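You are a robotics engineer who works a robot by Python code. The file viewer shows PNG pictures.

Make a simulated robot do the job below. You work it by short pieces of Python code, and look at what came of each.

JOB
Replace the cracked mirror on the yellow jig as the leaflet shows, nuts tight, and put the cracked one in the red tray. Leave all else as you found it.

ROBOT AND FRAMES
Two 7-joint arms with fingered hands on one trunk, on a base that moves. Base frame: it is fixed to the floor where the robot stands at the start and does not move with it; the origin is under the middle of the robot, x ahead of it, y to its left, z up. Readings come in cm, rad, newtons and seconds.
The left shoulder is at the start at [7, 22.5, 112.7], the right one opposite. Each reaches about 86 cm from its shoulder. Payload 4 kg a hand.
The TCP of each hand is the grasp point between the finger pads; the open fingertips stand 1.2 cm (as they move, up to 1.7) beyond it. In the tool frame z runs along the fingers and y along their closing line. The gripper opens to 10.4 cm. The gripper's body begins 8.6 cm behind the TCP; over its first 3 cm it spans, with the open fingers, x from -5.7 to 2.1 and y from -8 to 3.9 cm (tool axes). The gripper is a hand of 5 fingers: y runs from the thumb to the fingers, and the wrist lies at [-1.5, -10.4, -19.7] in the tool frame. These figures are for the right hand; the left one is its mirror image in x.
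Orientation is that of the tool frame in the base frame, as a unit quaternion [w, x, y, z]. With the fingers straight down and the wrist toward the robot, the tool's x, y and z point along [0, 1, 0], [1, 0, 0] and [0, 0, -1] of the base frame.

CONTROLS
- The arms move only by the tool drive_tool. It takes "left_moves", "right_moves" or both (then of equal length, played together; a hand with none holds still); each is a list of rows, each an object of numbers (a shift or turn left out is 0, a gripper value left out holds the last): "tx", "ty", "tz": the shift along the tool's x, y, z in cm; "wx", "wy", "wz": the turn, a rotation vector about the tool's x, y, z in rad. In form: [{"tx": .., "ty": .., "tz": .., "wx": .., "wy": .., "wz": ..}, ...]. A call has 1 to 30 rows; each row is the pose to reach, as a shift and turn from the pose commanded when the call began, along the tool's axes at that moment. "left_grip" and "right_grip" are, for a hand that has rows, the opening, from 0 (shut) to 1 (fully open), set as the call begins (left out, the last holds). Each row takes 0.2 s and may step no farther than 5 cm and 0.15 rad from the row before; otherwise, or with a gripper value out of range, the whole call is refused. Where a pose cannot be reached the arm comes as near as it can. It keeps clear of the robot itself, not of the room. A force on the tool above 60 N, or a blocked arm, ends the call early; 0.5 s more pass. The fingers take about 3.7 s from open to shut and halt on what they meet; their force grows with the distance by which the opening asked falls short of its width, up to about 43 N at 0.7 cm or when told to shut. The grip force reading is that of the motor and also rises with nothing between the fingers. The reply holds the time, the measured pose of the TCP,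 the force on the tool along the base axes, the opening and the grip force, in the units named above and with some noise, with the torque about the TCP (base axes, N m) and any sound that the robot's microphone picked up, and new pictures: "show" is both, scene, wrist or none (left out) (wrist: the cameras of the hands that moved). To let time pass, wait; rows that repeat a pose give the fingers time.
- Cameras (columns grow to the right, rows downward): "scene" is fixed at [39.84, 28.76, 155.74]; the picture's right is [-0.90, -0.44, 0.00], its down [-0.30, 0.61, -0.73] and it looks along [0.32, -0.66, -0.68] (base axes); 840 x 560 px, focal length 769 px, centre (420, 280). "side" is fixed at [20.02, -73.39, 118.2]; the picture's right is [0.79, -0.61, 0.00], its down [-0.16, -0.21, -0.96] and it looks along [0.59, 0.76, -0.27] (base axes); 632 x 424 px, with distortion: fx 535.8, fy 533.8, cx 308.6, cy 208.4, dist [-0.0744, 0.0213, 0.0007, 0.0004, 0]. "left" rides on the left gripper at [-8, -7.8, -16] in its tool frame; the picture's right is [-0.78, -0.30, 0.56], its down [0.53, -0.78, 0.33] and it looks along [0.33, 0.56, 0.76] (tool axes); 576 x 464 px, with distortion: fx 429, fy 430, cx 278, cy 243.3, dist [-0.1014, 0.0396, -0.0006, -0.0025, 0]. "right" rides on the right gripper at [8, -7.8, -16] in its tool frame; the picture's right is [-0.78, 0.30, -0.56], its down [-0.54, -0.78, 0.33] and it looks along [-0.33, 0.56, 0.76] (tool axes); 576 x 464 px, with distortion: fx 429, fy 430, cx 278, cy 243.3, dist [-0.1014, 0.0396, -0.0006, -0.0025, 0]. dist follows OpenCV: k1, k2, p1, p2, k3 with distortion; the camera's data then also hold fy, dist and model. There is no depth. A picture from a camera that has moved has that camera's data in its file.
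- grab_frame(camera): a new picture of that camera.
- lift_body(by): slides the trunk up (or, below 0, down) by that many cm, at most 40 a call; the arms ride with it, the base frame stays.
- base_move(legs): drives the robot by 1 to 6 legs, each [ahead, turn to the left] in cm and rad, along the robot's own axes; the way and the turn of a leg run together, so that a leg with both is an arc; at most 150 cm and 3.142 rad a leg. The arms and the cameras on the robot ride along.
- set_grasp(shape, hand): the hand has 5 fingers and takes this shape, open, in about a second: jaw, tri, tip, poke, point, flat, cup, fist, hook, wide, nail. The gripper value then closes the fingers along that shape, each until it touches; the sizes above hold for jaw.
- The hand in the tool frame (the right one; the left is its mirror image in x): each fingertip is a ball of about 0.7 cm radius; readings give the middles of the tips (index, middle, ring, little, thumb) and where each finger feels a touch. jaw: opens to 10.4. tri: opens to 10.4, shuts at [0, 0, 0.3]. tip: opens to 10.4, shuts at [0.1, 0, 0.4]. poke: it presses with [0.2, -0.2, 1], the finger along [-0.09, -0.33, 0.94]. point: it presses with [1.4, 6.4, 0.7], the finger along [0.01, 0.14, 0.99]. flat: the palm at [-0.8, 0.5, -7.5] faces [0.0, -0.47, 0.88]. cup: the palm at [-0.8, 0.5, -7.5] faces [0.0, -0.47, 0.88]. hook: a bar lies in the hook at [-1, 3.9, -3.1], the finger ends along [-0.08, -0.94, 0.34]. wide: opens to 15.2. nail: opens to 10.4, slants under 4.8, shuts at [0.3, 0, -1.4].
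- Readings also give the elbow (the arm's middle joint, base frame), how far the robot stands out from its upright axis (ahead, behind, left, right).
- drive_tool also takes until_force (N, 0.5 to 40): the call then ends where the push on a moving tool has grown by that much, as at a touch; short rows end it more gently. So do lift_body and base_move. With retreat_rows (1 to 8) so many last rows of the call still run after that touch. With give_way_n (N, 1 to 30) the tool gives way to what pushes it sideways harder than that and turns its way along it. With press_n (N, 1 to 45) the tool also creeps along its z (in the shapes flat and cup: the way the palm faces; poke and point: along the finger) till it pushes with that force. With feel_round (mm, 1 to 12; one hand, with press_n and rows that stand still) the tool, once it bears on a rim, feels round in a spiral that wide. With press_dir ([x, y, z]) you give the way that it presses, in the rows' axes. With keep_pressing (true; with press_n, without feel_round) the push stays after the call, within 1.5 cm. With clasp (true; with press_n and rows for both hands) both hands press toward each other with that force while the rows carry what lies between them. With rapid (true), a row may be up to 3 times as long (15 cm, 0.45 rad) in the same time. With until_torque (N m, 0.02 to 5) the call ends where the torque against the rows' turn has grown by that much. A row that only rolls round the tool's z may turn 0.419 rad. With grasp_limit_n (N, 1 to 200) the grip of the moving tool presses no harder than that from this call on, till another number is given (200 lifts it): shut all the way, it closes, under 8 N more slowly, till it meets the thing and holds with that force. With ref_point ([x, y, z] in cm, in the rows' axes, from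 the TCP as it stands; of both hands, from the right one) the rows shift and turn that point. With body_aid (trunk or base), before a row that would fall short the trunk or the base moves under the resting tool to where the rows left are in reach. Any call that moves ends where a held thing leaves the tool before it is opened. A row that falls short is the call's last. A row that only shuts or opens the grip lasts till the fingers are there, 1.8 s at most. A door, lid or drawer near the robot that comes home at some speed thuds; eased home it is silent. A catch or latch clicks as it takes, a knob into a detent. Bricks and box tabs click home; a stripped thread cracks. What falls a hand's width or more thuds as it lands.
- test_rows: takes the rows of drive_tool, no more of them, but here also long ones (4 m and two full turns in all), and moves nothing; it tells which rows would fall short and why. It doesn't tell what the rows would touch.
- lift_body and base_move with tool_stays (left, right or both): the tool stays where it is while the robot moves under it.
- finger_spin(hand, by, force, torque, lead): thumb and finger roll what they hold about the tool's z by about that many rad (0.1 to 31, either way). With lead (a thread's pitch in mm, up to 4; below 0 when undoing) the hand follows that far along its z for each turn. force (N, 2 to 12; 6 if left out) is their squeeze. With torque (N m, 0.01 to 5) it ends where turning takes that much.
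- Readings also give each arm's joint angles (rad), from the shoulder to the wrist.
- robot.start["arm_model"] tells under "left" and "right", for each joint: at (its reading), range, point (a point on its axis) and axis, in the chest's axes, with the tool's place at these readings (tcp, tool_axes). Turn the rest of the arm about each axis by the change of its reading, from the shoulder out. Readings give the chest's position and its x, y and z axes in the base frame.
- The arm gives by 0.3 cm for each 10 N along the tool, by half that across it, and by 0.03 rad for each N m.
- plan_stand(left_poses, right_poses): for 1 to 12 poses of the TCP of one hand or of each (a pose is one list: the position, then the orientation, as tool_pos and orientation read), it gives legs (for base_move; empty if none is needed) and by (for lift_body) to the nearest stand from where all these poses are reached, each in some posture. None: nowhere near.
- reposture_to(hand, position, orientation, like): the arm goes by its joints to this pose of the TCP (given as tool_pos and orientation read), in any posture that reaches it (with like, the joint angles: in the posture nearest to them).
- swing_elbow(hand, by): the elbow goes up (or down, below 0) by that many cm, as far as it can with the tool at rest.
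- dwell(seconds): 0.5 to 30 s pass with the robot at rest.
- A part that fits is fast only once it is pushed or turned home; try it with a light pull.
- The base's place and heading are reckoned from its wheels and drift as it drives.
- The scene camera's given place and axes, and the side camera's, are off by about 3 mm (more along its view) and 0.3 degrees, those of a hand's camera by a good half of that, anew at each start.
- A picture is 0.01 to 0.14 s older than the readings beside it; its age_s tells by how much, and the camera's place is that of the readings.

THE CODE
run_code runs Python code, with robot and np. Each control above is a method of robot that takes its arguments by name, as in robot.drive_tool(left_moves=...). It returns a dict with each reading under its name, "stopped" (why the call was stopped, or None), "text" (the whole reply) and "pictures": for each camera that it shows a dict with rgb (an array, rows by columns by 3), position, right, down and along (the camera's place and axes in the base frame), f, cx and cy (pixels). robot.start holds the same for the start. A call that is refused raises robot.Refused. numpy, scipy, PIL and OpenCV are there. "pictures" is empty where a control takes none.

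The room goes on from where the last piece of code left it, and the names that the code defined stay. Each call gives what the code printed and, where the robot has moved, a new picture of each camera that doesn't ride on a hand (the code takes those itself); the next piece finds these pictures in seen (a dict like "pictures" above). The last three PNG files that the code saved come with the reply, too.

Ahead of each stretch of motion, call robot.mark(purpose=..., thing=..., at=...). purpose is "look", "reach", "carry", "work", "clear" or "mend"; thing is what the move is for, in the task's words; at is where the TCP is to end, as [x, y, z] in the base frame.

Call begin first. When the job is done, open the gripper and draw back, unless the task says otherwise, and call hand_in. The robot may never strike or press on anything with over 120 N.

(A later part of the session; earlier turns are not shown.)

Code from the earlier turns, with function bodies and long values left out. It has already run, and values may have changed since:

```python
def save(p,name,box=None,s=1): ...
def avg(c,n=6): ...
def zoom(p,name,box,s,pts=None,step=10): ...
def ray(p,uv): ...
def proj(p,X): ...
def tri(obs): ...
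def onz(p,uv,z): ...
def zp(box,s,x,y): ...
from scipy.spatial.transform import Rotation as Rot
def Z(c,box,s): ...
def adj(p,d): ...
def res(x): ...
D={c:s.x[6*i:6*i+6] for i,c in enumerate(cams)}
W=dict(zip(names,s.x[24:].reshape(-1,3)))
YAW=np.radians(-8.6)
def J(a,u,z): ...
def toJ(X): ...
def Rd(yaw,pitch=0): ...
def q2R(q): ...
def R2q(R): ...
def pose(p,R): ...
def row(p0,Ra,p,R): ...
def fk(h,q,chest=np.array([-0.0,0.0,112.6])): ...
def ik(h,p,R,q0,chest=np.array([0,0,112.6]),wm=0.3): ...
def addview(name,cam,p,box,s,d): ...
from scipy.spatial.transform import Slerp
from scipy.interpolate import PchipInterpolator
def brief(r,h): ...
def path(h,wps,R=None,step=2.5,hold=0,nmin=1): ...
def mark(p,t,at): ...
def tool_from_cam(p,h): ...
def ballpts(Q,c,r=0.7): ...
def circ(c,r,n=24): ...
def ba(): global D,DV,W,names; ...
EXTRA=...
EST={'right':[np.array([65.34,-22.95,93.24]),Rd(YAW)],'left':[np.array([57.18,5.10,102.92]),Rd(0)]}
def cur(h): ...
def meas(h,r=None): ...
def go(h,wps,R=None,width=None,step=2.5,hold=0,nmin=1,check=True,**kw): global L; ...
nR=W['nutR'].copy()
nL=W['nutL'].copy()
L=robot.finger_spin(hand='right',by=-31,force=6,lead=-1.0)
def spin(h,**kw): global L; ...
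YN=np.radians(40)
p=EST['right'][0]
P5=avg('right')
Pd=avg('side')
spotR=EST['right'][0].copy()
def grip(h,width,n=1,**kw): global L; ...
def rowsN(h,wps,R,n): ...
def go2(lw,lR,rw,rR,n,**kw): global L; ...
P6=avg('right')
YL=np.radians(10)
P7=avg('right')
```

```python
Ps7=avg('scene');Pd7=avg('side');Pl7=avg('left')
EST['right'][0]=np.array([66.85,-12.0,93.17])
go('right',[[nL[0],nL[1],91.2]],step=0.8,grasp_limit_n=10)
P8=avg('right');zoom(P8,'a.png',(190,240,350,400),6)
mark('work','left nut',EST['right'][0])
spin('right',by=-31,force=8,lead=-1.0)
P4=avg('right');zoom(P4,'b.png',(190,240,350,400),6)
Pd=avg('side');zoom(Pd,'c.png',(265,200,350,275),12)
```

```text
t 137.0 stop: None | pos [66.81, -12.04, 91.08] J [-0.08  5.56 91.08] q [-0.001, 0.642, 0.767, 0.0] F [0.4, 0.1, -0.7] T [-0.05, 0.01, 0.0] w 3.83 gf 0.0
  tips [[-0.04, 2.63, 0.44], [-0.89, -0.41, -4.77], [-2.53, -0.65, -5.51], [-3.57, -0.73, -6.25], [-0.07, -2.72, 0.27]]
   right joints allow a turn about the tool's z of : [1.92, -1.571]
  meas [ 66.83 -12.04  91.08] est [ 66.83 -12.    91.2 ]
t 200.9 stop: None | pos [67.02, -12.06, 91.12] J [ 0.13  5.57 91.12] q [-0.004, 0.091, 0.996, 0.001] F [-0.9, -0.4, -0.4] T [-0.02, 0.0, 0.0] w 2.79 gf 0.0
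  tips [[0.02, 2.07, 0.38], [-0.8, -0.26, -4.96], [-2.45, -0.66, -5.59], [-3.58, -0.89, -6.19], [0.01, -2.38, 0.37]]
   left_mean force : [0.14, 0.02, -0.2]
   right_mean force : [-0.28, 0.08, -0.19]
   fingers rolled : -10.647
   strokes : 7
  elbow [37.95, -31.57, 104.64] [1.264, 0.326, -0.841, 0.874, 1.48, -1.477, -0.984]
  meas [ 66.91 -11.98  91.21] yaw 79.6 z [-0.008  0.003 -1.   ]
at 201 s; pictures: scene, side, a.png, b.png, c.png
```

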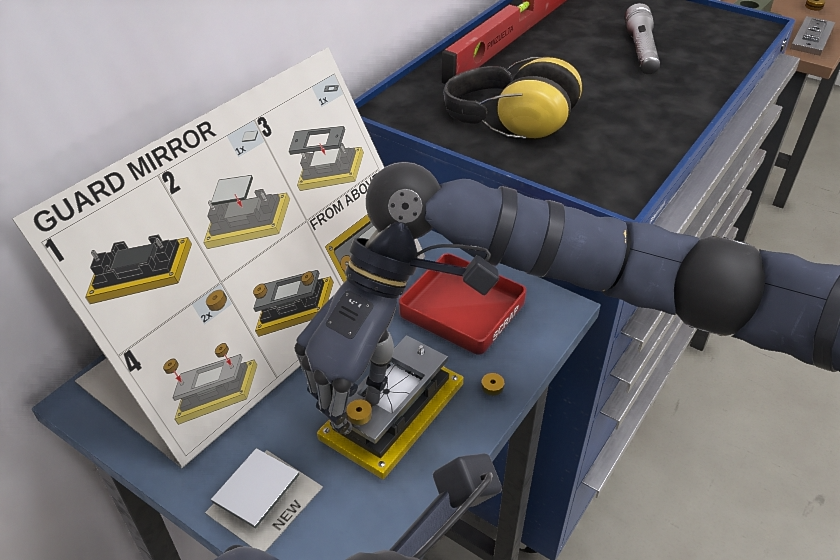

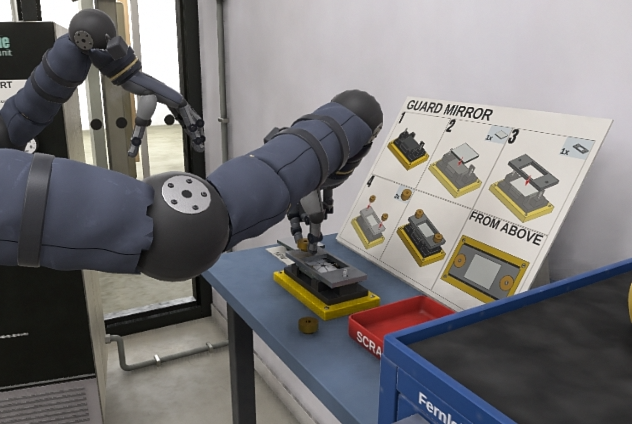

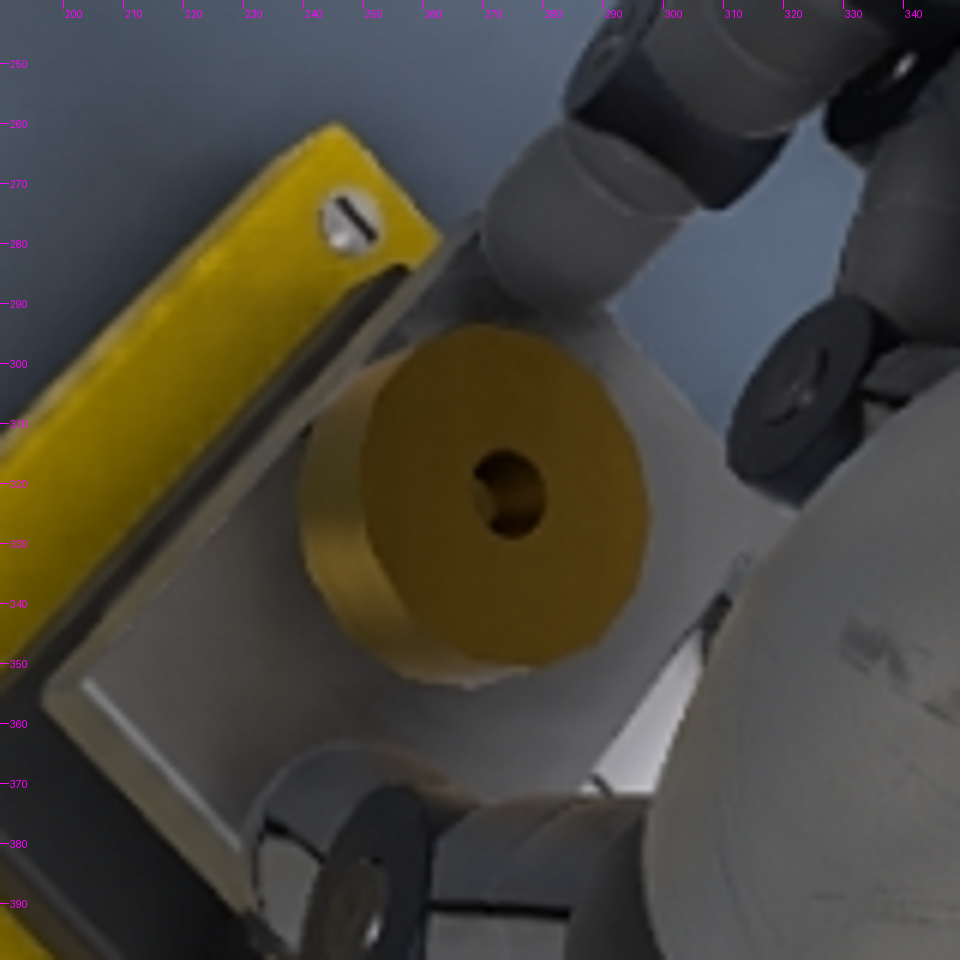

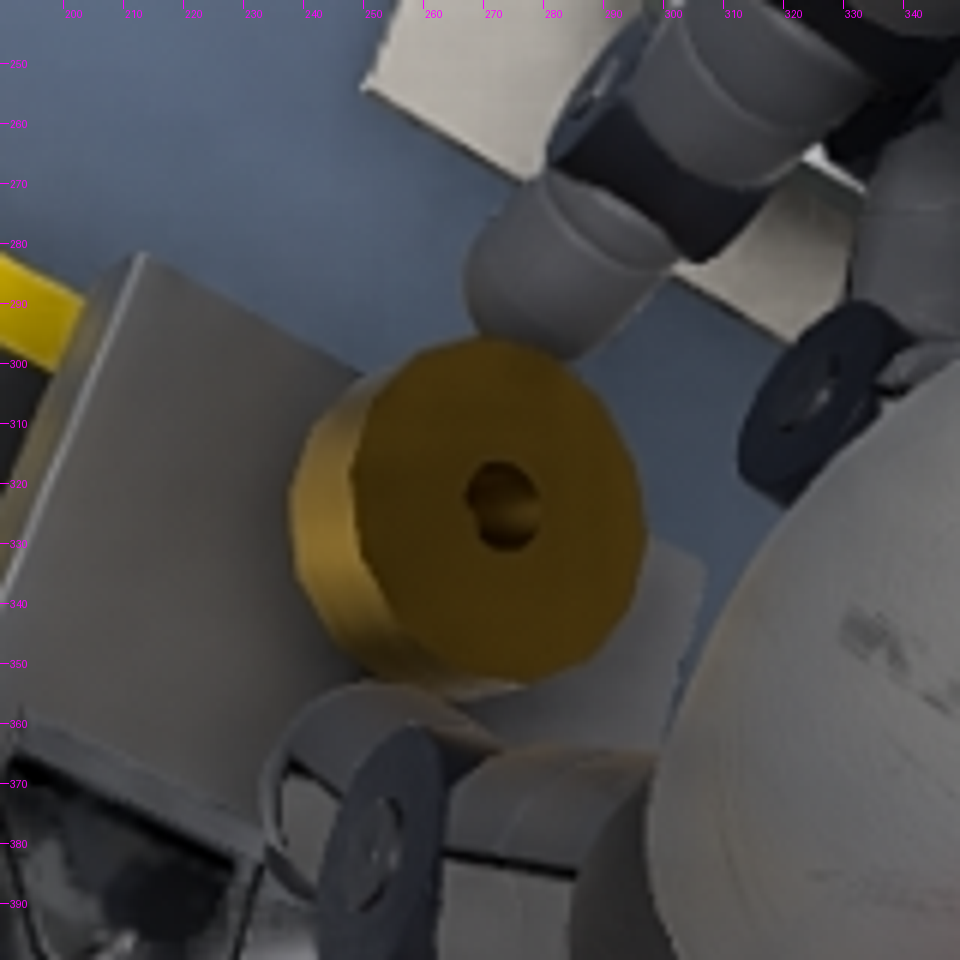

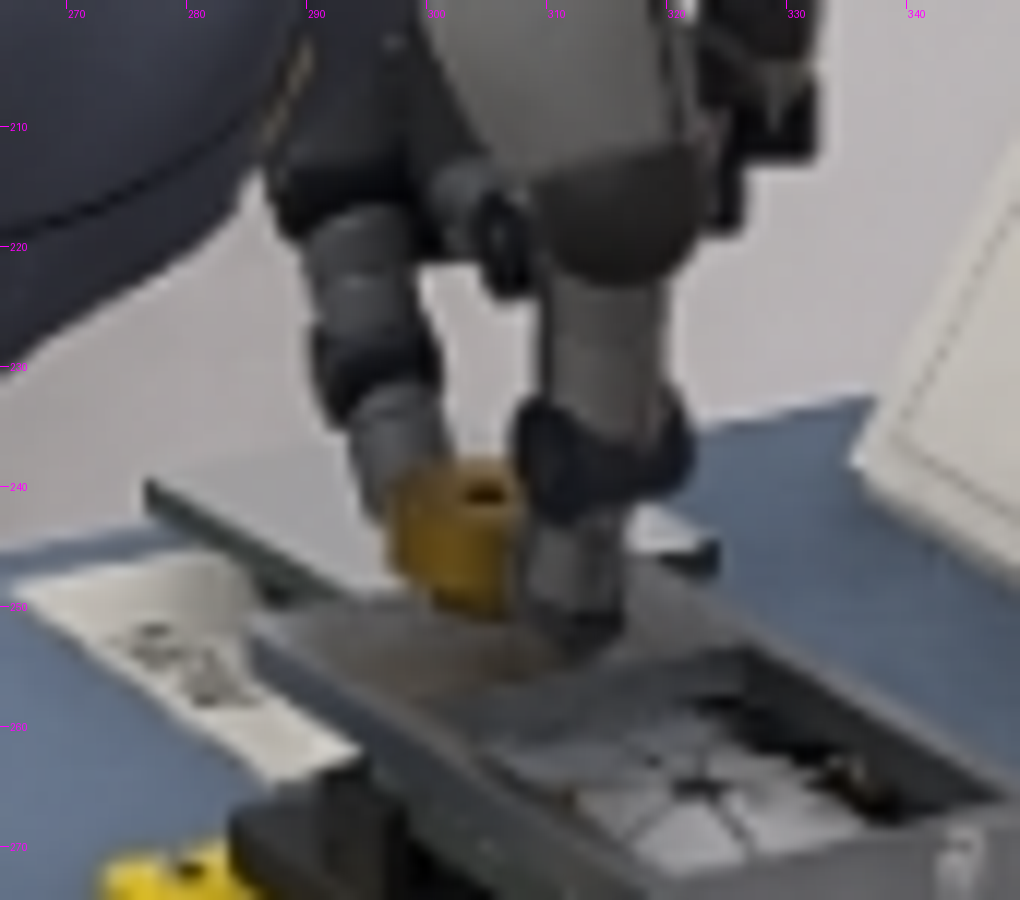

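```python
spin('right',by=-31,force=6,lead=-1.0)
if not L['stopped']: spin('right',by=-31,force=6,lead=-1.0)
P4=avg('right');zoom(P4,'b.png',(190,240,350,400),6)
Pd=avg('side');zoom(Pd,'c.png',(265,200,350,275),12)
```

```text
t 264.1 stop: None | pos [67.02, -12.02, 91.46] J [ 0.12  5.61 91.46] q [-0.007, 0.103, 0.995, -0.001] F [-0.6, 0.3, 0.1] T [0.03, 0.0, -0.03] w 2.7 gf 0.1
  tips [[0.05, 2.25, 0.47], [-0.92, -0.38, -4.9], [-2.5, -0.69, -5.79], [-3.54, -0.76, -6.3], [0.0, -2.19, 0.34]]
   left_mean force : [-0.29, -0.4, 0.08]
   right_mean force : [-0.56, 0.02, -0.01]
   fingers rolled : -9.425
   strokes : 7
  elbow [37.72, -30.96, 103.24] [1.23, 0.293, -0.723, 0.885, 1.363, -1.524, -0.962]
  meas [ 67.   -11.93  91.51] yaw 78.2 z [-0.014 -0.001 -1.   ]
t 306.7 stop: it has come off its thread and is still held | pos [66.94, -11.99, 92.18] J [ 0.04  5.63 92.18] q [-0.01, 0.104, 0.995, -0.002] F [-0.1, 0.4, -0.3] T [-0.01, 0.06, 0.0] w 1.74 gf 5.5
  tips [[0.03, 1.64, 0.54], [-0.76, -0.18, -5.79], [-2.55, -0.39, -6.58], [-3.64, -0.47, -7.16], [-0.02, -1.82, 0.25]]
   right_touch : [[0.02, 1.22, 0.53], None, None, None, [-0.08, -1.21, 0.24]]
   fingers rolled : -6.283
   strokes : 5
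  elbow [37.55, -30.36, 103.14] [1.227, 0.276, -0.667, 0.885, 1.318, -1.562, -0.955]
  meas [ 66.91 -11.95  92.19] yaw 78.1 z [-0.02  -0.002 -1.   ]
at 307 s; pictures: scene, side, b.png, c.png
```

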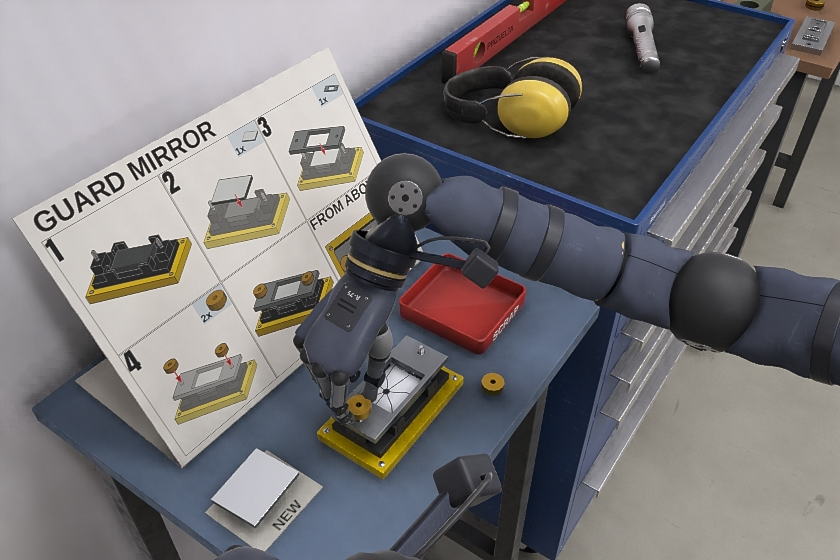

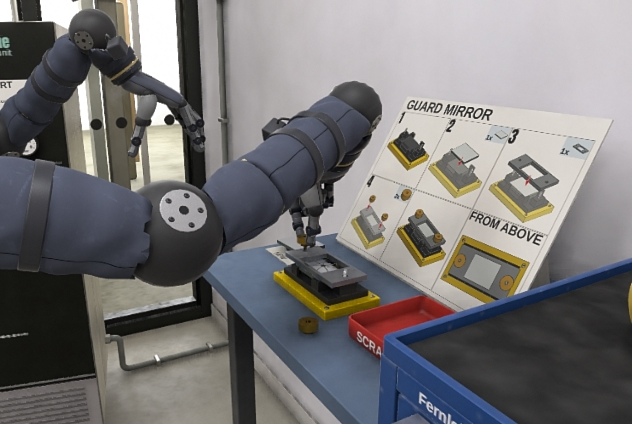

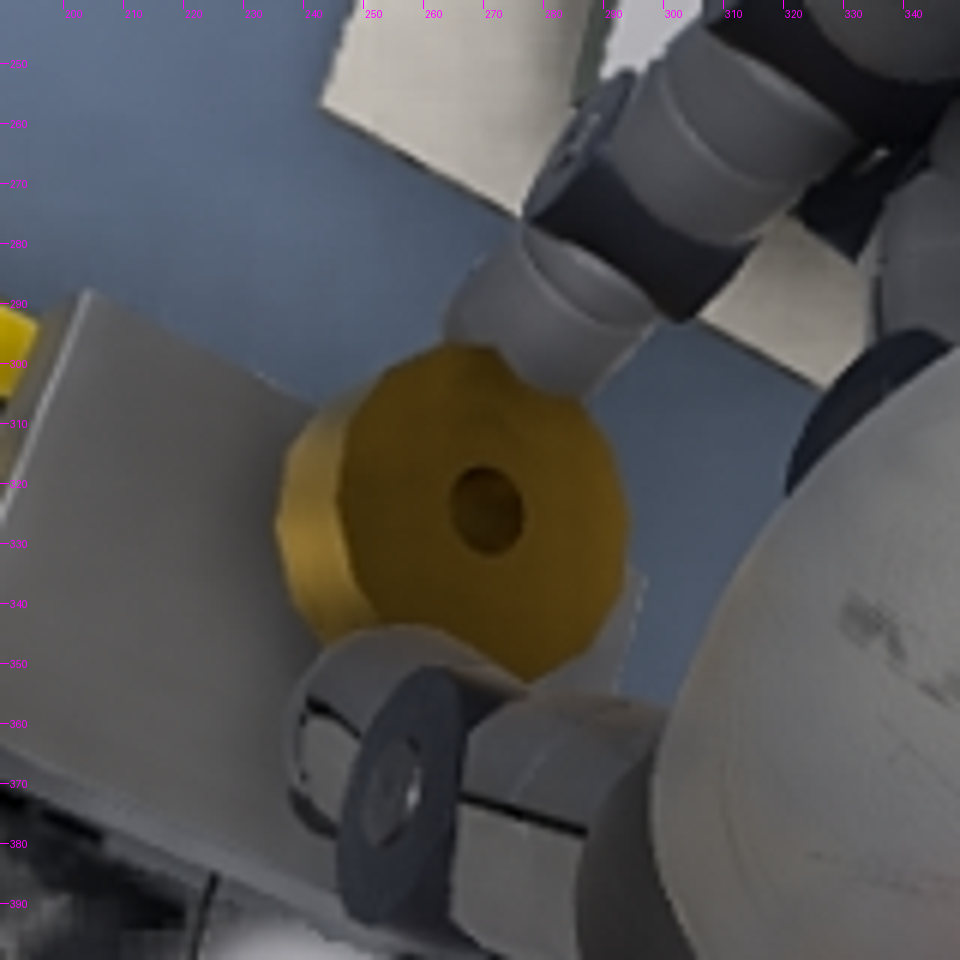

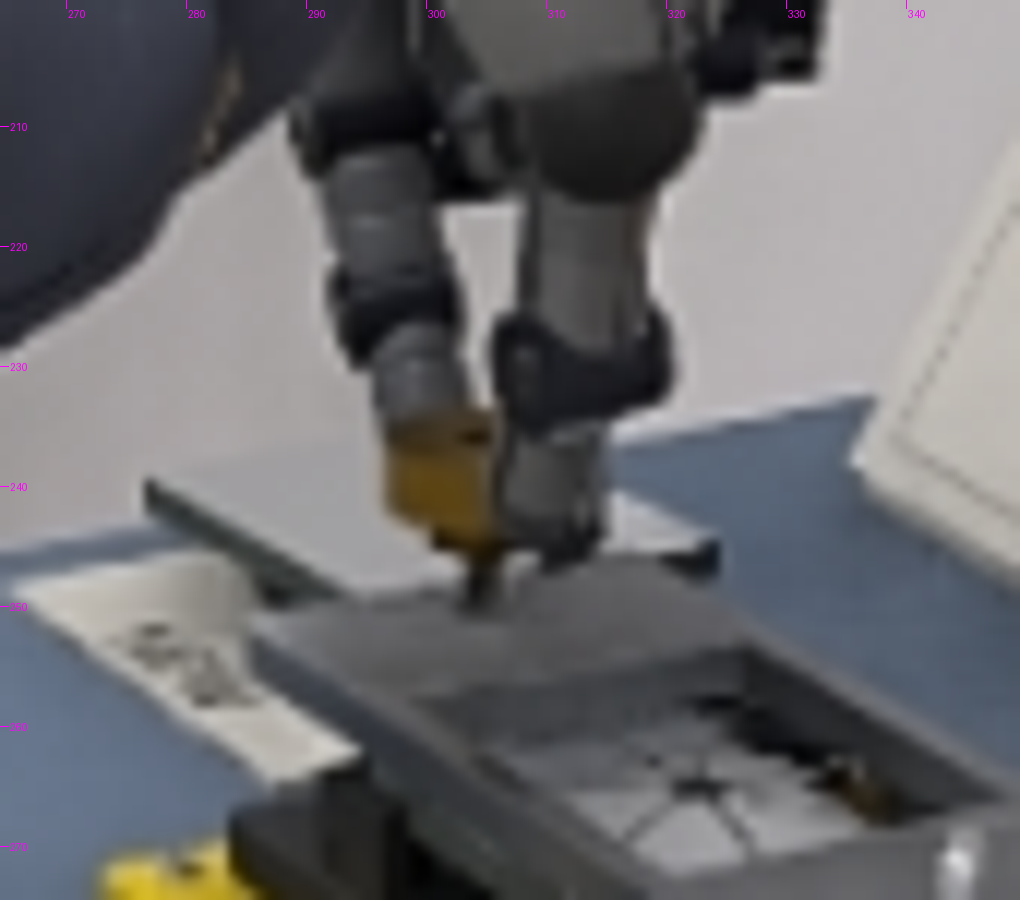

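```python
mark('carry','left nut',J(-6.5,11.5,86.55))
p=EST['right'][0]
go('right',[p+[0,0,1.5],J(-3.5,8.8,93.4),J(-6.3,11.3,90.3),J(-6.5,11.5,87.2)],Rd(YN),step=1.3,grasp_limit_n=6)
assert not L['stopped']
go('right',[J(-6.5,11.5,86.1)],step=0.15,until_force=2.0)
P5=avg('right');zoom(P5,'a.png',(170,220,370,420),5)
print(L['right_elbow'])
```

```text
t 310.2 stop: None | pos [61.11, -5.3, 87.35] J [-6.73 11.37 87.35] q [0.0, 0.422, 0.907, 0.0] F [-0.1, 0.2, -0.6] T [-0.05, -0.01, 0.01] w 1.74 gf 6.6
  tips [[0.03, 1.64, 0.54], [-0.76, -0.18, -5.79], [-2.55, -0.39, -6.58], [-3.64, -0.47, -7.16], [-0.02, -1.82, 0.25]]
   right_touch : [[-0.01, 1.21, 0.54], None, None, None, [0.03, -1.2, 0.37]]
   right joints allow a turn about the tool's z of : [2.618, -1.571]
  meas [61.15 -5.25 87.36] est [61.35 -5.21 87.2 ]
t 312.7 stop: stopped in row 10 (right hand): the force on the tool changed by as much as was asked; the commanded pose now lies on the row's line, as far along as the tool got | pos [61.3, -5.31, 86.35] J [-6.54 11.39 86.35] q [-0.001, 0.422, 0.907, 0.0] F [-0.3, 0.4, 0.5] T [0.01, -0.01, 0.02] w 1.74 gf 5.7
  tips [[0.03, 1.64, 0.54], [-0.76, -0.18, -5.79], [-2.55, -0.39, -6.58], [-3.64, -0.47, -7.16], [-0.02, -1.82, 0.25]]
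   right_touch : [[-0.04, 1.14, 0.54], None, None, None, [0.03, -1.32, 0.28]]
   right joints allow a turn about the tool's z of : [1.396, -1.571]
   stopped in row 10 (right hand) : the force on the tool changed by as much as was asked; the commanded pose now lies on the row's line, as far along as the tool got
  meas [61.28 -5.27 86.36] est [61.28 -5.27 86.36]
[32.67, -32.19, 94.43]
at 313 s; pictures: scene, side, a.png
```

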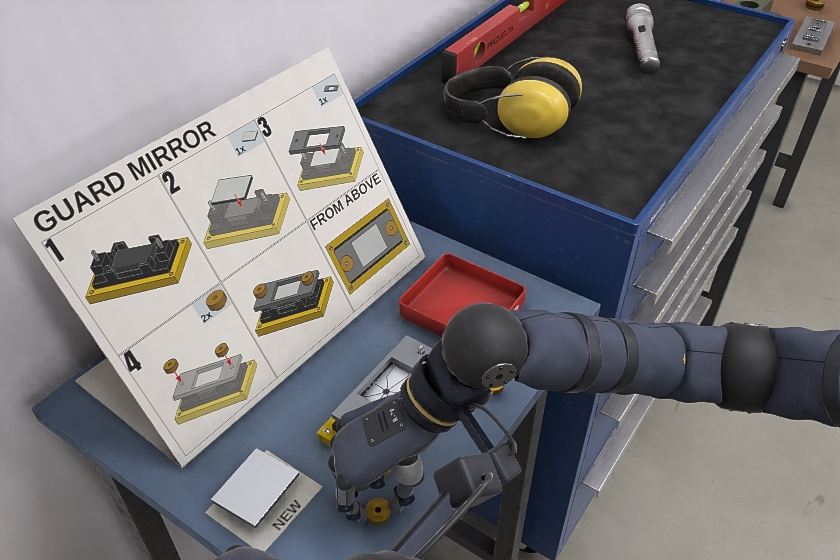

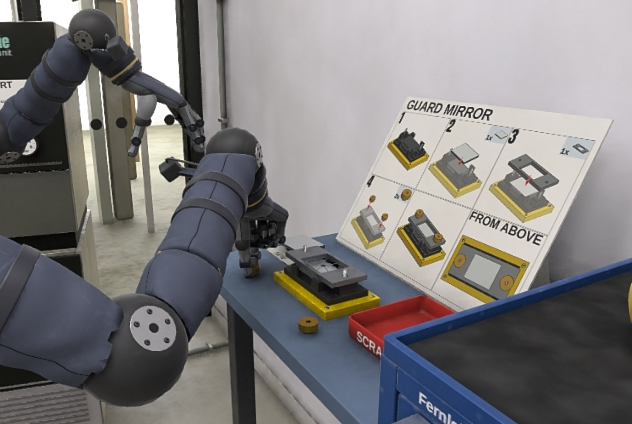

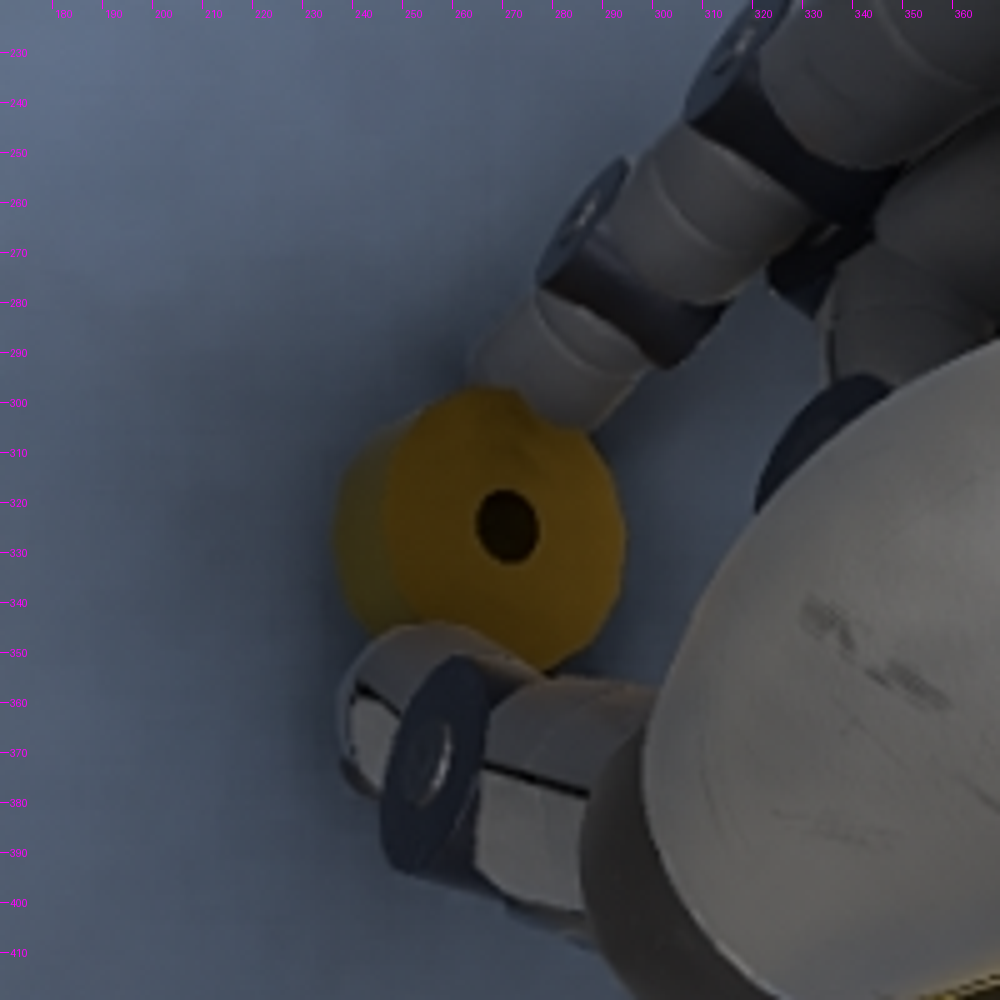

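```python
spotL=EST['right'][0].copy()
mark('clear','left nut',J(-2,-22,98))
grip('right',3.8)
P9=avg('right')
L=robot.set_grasp(shape='tri',hand='left');print(L['left_fingertips'])
CJ=(nL+nR)/2; print(CJ,toJ(CJ),np.degrees(np.arctan2(-(nL-nR)[0],(nL-nR)[1])))
mark('reach','cover plate',[CJ[0],CJ[1],90.05])
go2([J(-8,16,100.5),J(-2,3,96.5),[CJ[0],CJ[1],93]],Rd(YAW),[spotL+[0,0,4],J(-6,7,94.5),J(-4,-8,97.5),J(-2,-22,98)],Rd(np.radians(15)),22,left_grip=7.4/10.4)
print(L['right_elbow'],L['left_elbow'],L['left_joint angles'])
Pl1=avg('left');zoom(Pl1,'a.png',(150,150,500,464),4,pts=proj(adj(Pl1,D['left']),[W[k] for k in ['plFL','plNL','plFR','plNR','winFL','winFR','winNL','winNR','crack','scrNR','scrFR']]))
```

```text
t 314.4 stop: None | pos [61.32, -5.31, 86.31] J [-6.52 11.39 86.31] q [-0.001, 0.422, 0.907, 0.0] F [-0.9, -0.4, 0.4] T [-0.04, 0.01, -0.02] w 3.85 gf 0.1
  tips [[-0.05, 2.59, 0.37], [-0.81, -0.38, -4.74], [-2.47, -0.71, -5.56], [-3.44, -0.78, -6.25], [-0.02, -2.68, 0.35]]
   left_mean force : [-0.13, -0.04, -0.17]
   right_mean force : [0.0, 0.08, 0.41]
   right joints allow a turn about the tool's z of : [1.396, -1.571]
[[-0.77, 5.75, 0.28], [0.9, 5.96, 0.48], [2.5, -0.69, -5.38], [3.78, -0.88, -5.66], [0.0, -6.0, 0.16]]
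[ 65.997 -17.532  91.38 ] [-0.06  0.01 91.38] -8.599245622288889
t 320.2 stop: None | pos [66.06, -17.63, 93.02] J [ 0.01 -0.08 93.02] q [-0.001, 0.758, 0.652, 0.001] F [0.6, 0.0, 0.2] T [0.03, 0.01, -0.03] w 7.62 gf 0.1
  tips [[-0.94, 4.47, 0.31], [0.94, 4.4, 0.48], [2.55, -0.63, -5.55], [3.55, -0.84, -6.23], [0.01, -4.35, 0.34]]
   left joints allow a turn about the tool's z of : [1.047, -0.175]
   right joints allow a turn about the tool's z of : [2.793, -1.396]
  meas [ 66.03 -17.59  92.95] est [ 66.   -17.53  93.  ]
t 320.2 stop: None | pos [60.87, -39.02, 98.0] J [ -1.92 -22.    98.  ] q [-0.001, 0.606, 0.795, 0.003] F [-0.7, -0.5, 0.0] T [-0.02, -0.02, -0.03] w 3.85 gf 0.2
  tips [[-0.05, 2.59, 0.37], [-0.98, -0.39, -4.7], [-2.47, -0.71, -5.56], [-3.44, -0.78, -6.25], [-0.02, -2.68, 0.35]]
   left joints allow a turn about the tool's z of : [1.047, -0.175]
   right joints allow a turn about the tool's z of : [2.793, -1.396]
  meas [ 60.84 -38.95  97.98] est [ 60.79 -39.    98.  ]
[25.41, -47.2, 100.92] [37.68, 10.68, 112.14] [1.548, -0.298, -1.511, 0.723, 0.991, -1.199, 0.962]
at 320 s; pictures: scene, side, a.png
```

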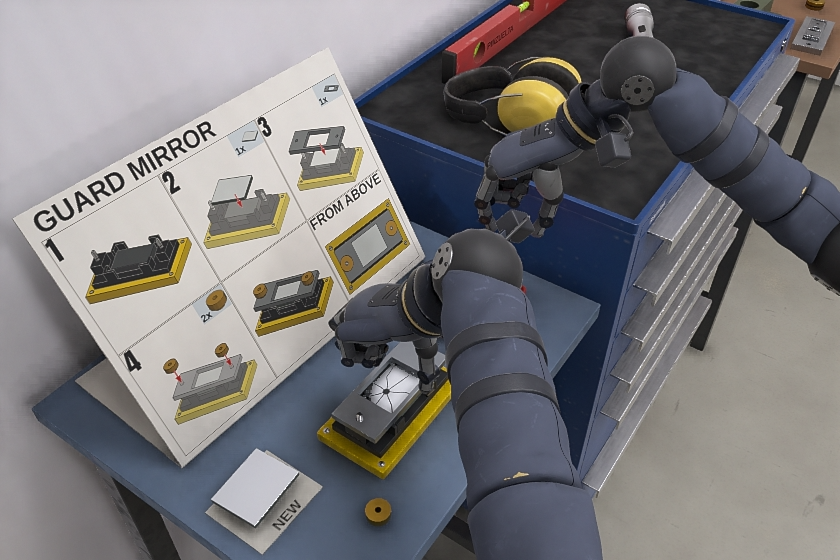

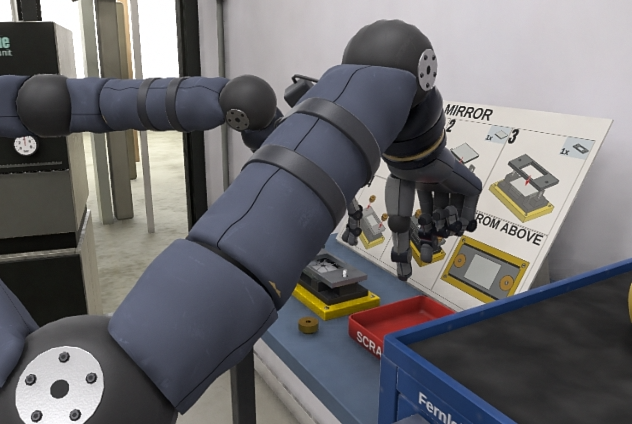

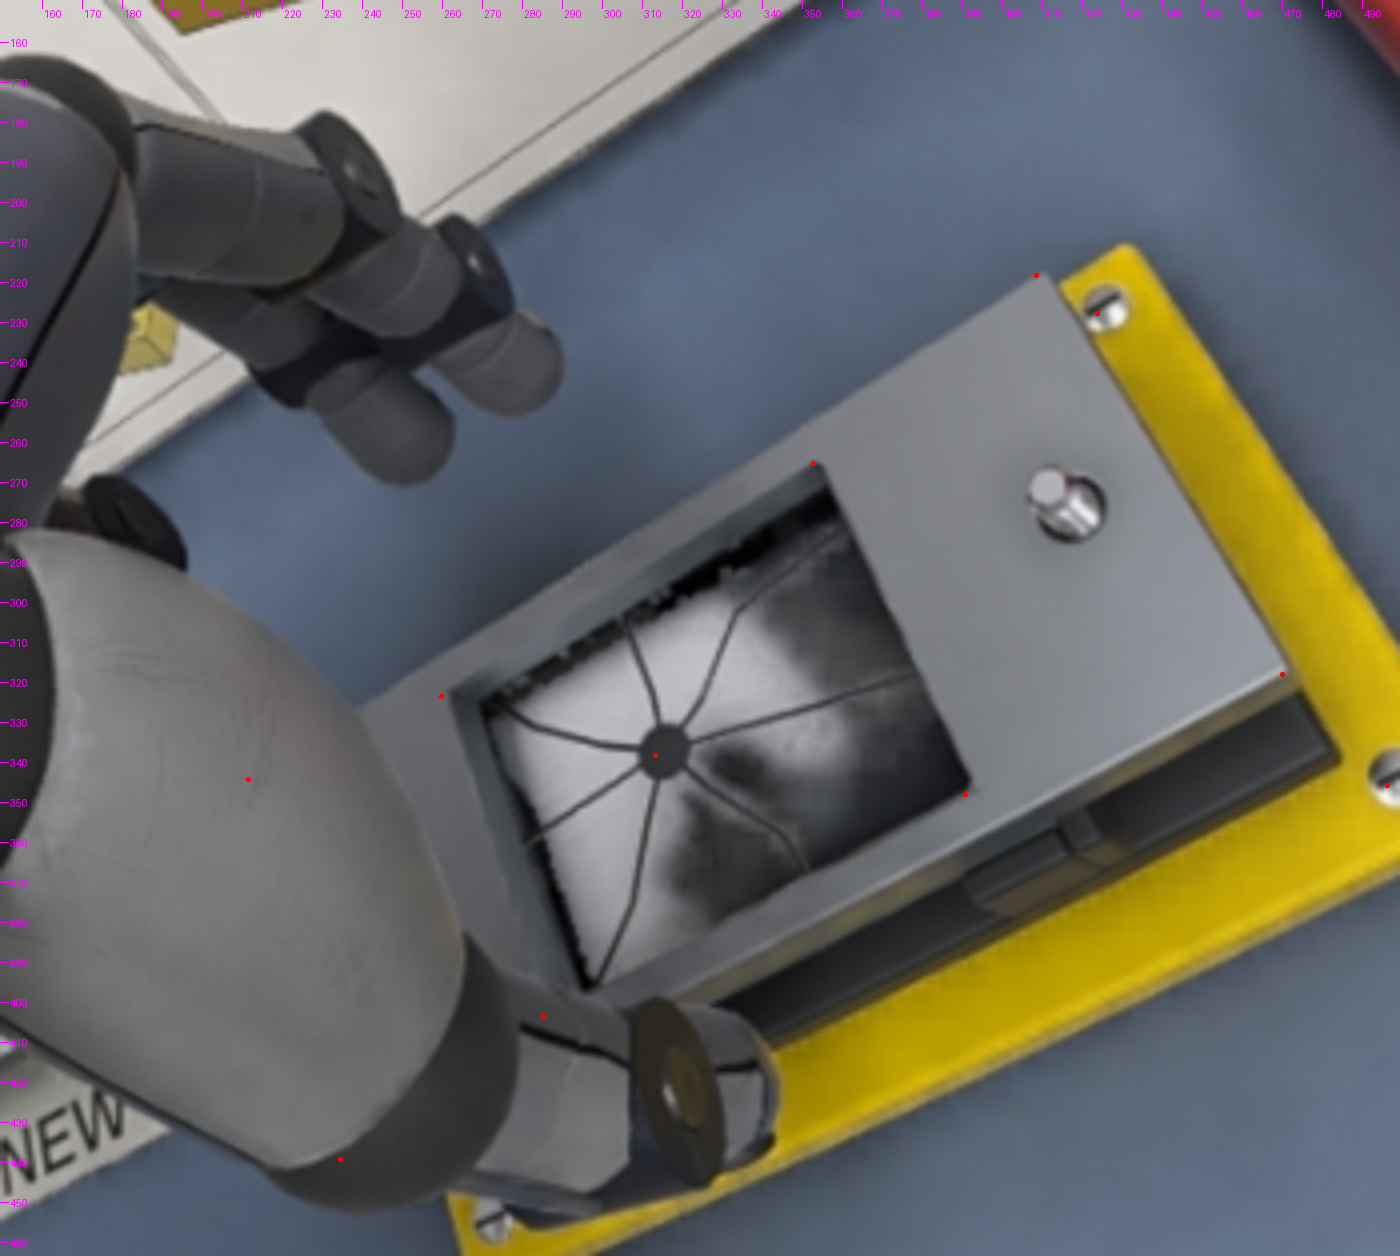

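```python
addview('l1','left',Pl1,(150,150),4,dict(plFR=(1046,272),plNR=(1290,668),winFR=(821,460),winFL=(447,690),winNR=(973,786),crack=(664,751),scrFR=(1105,308),scrNL=(493,1222),studR=(1047,487),holeR=(1071,507)))
addview('r7','right',P7,(0,0),2.4,dict(nutL=(604,794),plFL=(611,680),plNL=(443,864),newFL=(326,215),newNL=(160,316),newFR=(512,410),newNR=(376,532),cardNL=(49,346),cardNR=(309,637),cardFR=(512,472),cardFL=(299,226),scrNL=(351,904),scrFL=(558,687),lfBL=(523,221)))
t,R=tool_from_cam(Pl1,'left')
EXTRA+= [('l1',zp((150,150),4,513,364),R@np.array([-0.88,4.44,0.33])+t,1.5),('l1',zp((150,150),4,404,436),R@np.array([0.92,4.44,0.45])+t,1.5)]
ba()
for k in W: print(k,W[k].round(2),toJ(W[k]))
Q=adj(Pl1,D['left']+DV['l1'])
print('hole',toJ(onz(Q,zp((150,150),4,1071,507),89.9)))
for z in (90.6,90.7,90.8,90.9): print('stud',toJ(onz(Q,zp((150,150),4,1047,487),z)))
for xy in [(963,874),(977,898),(1055,820),(1075,850),(1107,836)]: print(toJ(onz(Q,zp((150,150),4,*xy),89.2)))
```

```text
{'scene': array([ 0.068,  0.113,  0.273, -0.004, -0.001, -0.002]), 'side': array([ 0.038, -0.024, -0.051,  0.001,  0.003, -0.003]), 'left': array([ 0.028, -0.037, -0.187,  0.002,  0.001, -0.001]), 'right': array([-0.048, -0.015,  0.074,  0.   , -0.002,  0.001])} rms 0.24389365384534395 sd [0.064 0.053 0.086 0.063 0.058 0.087]
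left [ 57.181   5.084 102.912]
right [ 45.892 -32.165 110.83 ]
r1 [ 62.044 -23.488 104.027]
r2 [ 65.322 -22.955  93.244]
l1 [ 66.    -17.475  92.915]
r7 [ 66.753 -12.029  93.164]
nutL [ 66.84 -12.06  91.32] [-0.05  5.55 91.32]
nutR [ 65.17 -23.11  91.37] [-0.05 -5.63 91.37]
plNR [ 62.22 -23.88  89.87] [-2.85 -6.83 89.87]
plFR [ 67.81 -24.69  89.91] [ 2.8  -6.8  89.91]
plNL [ 64.21 -10.48  89.84] [-2.89  6.71 89.84]
plFL [ 69.83 -11.34  89.84] [ 2.8   6.71 89.84]
winFR [ 67.83 -21.04  89.88] [ 2.28 -3.19 89.88]
winNR [ 63.26 -20.29  89.86] [-2.36 -3.13 89.86]
winFL [ 68.78 -14.83  89.83] [ 2.29  3.09 89.83]
scrNR [ 61.29 -23.91  86.6 ] [-3.76 -7.   86.6 ]
scrFR [ 68.58 -25.03  86.62] [ 3.61 -7.01 86.62]
scrNL [ 63.35 -10.12  86.58] [-3.79  6.94 86.58]
newFR [75.87 -5.7  87.14] [ 7.93 13.19 87.14]
newFL [76.46  1.29 87.06] [ 7.46 20.18 87.06]
newNL [70.81  1.63 87.1 ] [ 1.83 19.67 87.1 ]
newNR [70.32 -5.28 87.1 ] [ 2.38 12.77 87.1 ]
cardNL [69.33  3.18 85.2 ] [ 0.14 20.99 85.2 ]
cardFL [77.1   2.05 85.16] [ 7.98 21.03 85.16]
cardFR [75.71 -6.9  85.31] [ 7.95 11.98 85.31]
cardNR [67.99 -5.77 85.24] [ 0.15 11.94 85.24]
tabNR [ 49.88 -44.26  85.19] [-12.   -28.83  85.19]
tabNL [57.65  6.86 84.92] [-11.96  22.87  84.92]
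lfBL [82.48 -2.04 86.19] [13.92 17.79 86.19]
lfB1 [ 79.84 -15.14  86.27] [13.27  4.44 86.27]
lfB2 [ 77.13 -28.3   86.35] [12.56 -8.97 86.35]
lfBR [ 74.29 -41.24  86.43] [ 11.68 -22.19  86.43]
lfTR [ 88.66 -45.13 111.7 ] [ 26.47 -23.89 111.7 ]
lfTRi [ 87.31 -43.97 109.05] [ 24.96 -22.95 109.05]
lfTL [ 96.96  -3.93 111.69] [ 28.52  18.08 111.69]
lfn1 [ 79.42 -31.13  91.23] [ 15.24 -11.43  91.23]
lfn2 [ 77.68 -39.67  91.22] [ 14.8  -20.13  91.22]
trNL [ 60.38 -29.34  87.76] [ -3.85 -12.51  87.76]
trFL [ 72.   -31.05  87.97] [  7.89 -12.46  87.97]
trNR [ 58.77 -40.07  87.96] [ -3.84 -23.36  87.96]
cabNL [ 48.05 -47.03  97.07] [-13.4  -31.84  97.07]
winNL [ 64.17 -14.16  89.83] [-2.37  3.07 89.83]
crack [ 66.37 -16.96  89.16] [ 0.21  0.63 89.16]
hole [-0.03 -5.65 89.9 ]
stud [ 0.05 -5.61 90.6 ]
stud [ 0.   -5.62 90.7 ]
stud [-0.04 -5.63 90.8 ]
stud [-0.09 -5.65 90.9 ]
[-3.01 -2.4  89.2 ]
[-3.32 -2.43 89.2 ]
[-2.94 -3.66 89.2 ]
[-3.34 -3.71 89.2 ]
[-3.36 -4.11 89.2 ]
at 320 s; pictures: none, as the robot has not moved
```

```python
nR=W['nutR'].copy();nL=W['nutL'].copy();CJ=(nL+nR)/2
EST['left'][0]=np.array([66.01,-17.52,92.95])
go('left',[[CJ[0],CJ[1],90.03]],step=1.0,grasp_limit_n=10)
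Pl2=avg('left');zoom(Pl2,'a.png',(150,150,500,464),3.5)
grip('left',4.6,n=1,grasp_limit_n=10)
Pl3=avg('left');zoom(Pl3,'b.png',(150,150,500,464),3.5)
Ps=avg('scene');zoom(Ps,'c.png',(310,320,470,480),7)
```

```text
t 321.5 stop: None | pos [66.07, -17.63, 90.12] J [ 0.02 -0.08 90.12] q [-0.001, 0.758, 0.652, 0.001] F [-0.3, 0.0, -0.2] T [-0.01, 0.02, -0.02] w 7.62 gf 0.1
  tips [[-0.77, 4.4, 0.38], [0.94, 4.4, 0.48], [2.55, -0.63, -5.55], [3.55, -0.84, -6.23], [0.01, -4.35, 0.34]]
   left joints allow a turn about the tool's z of : [0.873, 0.0]
  meas [ 66.05 -17.62  90.08] est [ 66.   -17.58  90.03]
t 322.8 stop: None | pos [66.09, -17.66, 90.11] J [ 0.05 -0.1  90.11] q [-0.001, 0.758, 0.652, 0.002] F [1.2, -0.7, 0.6] T [0.01, -0.01, -0.02] w 5.19 gf 10.1
  tips [[-0.88, 3.17, 0.38], [0.86, 3.23, 0.29], [2.49, -0.74, -5.99], [3.62, -0.71, -6.62], [0.01, -3.56, 0.31]]
   left_mean force : [0.41, 0.39, -0.13]
   left_touch : [[-0.87, 2.73, 0.42], [0.78, 2.71, 0.47], None, None, [0.03, -3.1, 0.32]]
   right_mean force : [-0.31, -0.13, 0.11]
   left joints allow a turn about the tool's z of : [0.873, 0.0]
at 323 s; pictures: scene, side, a.png, b.png, c.png
```

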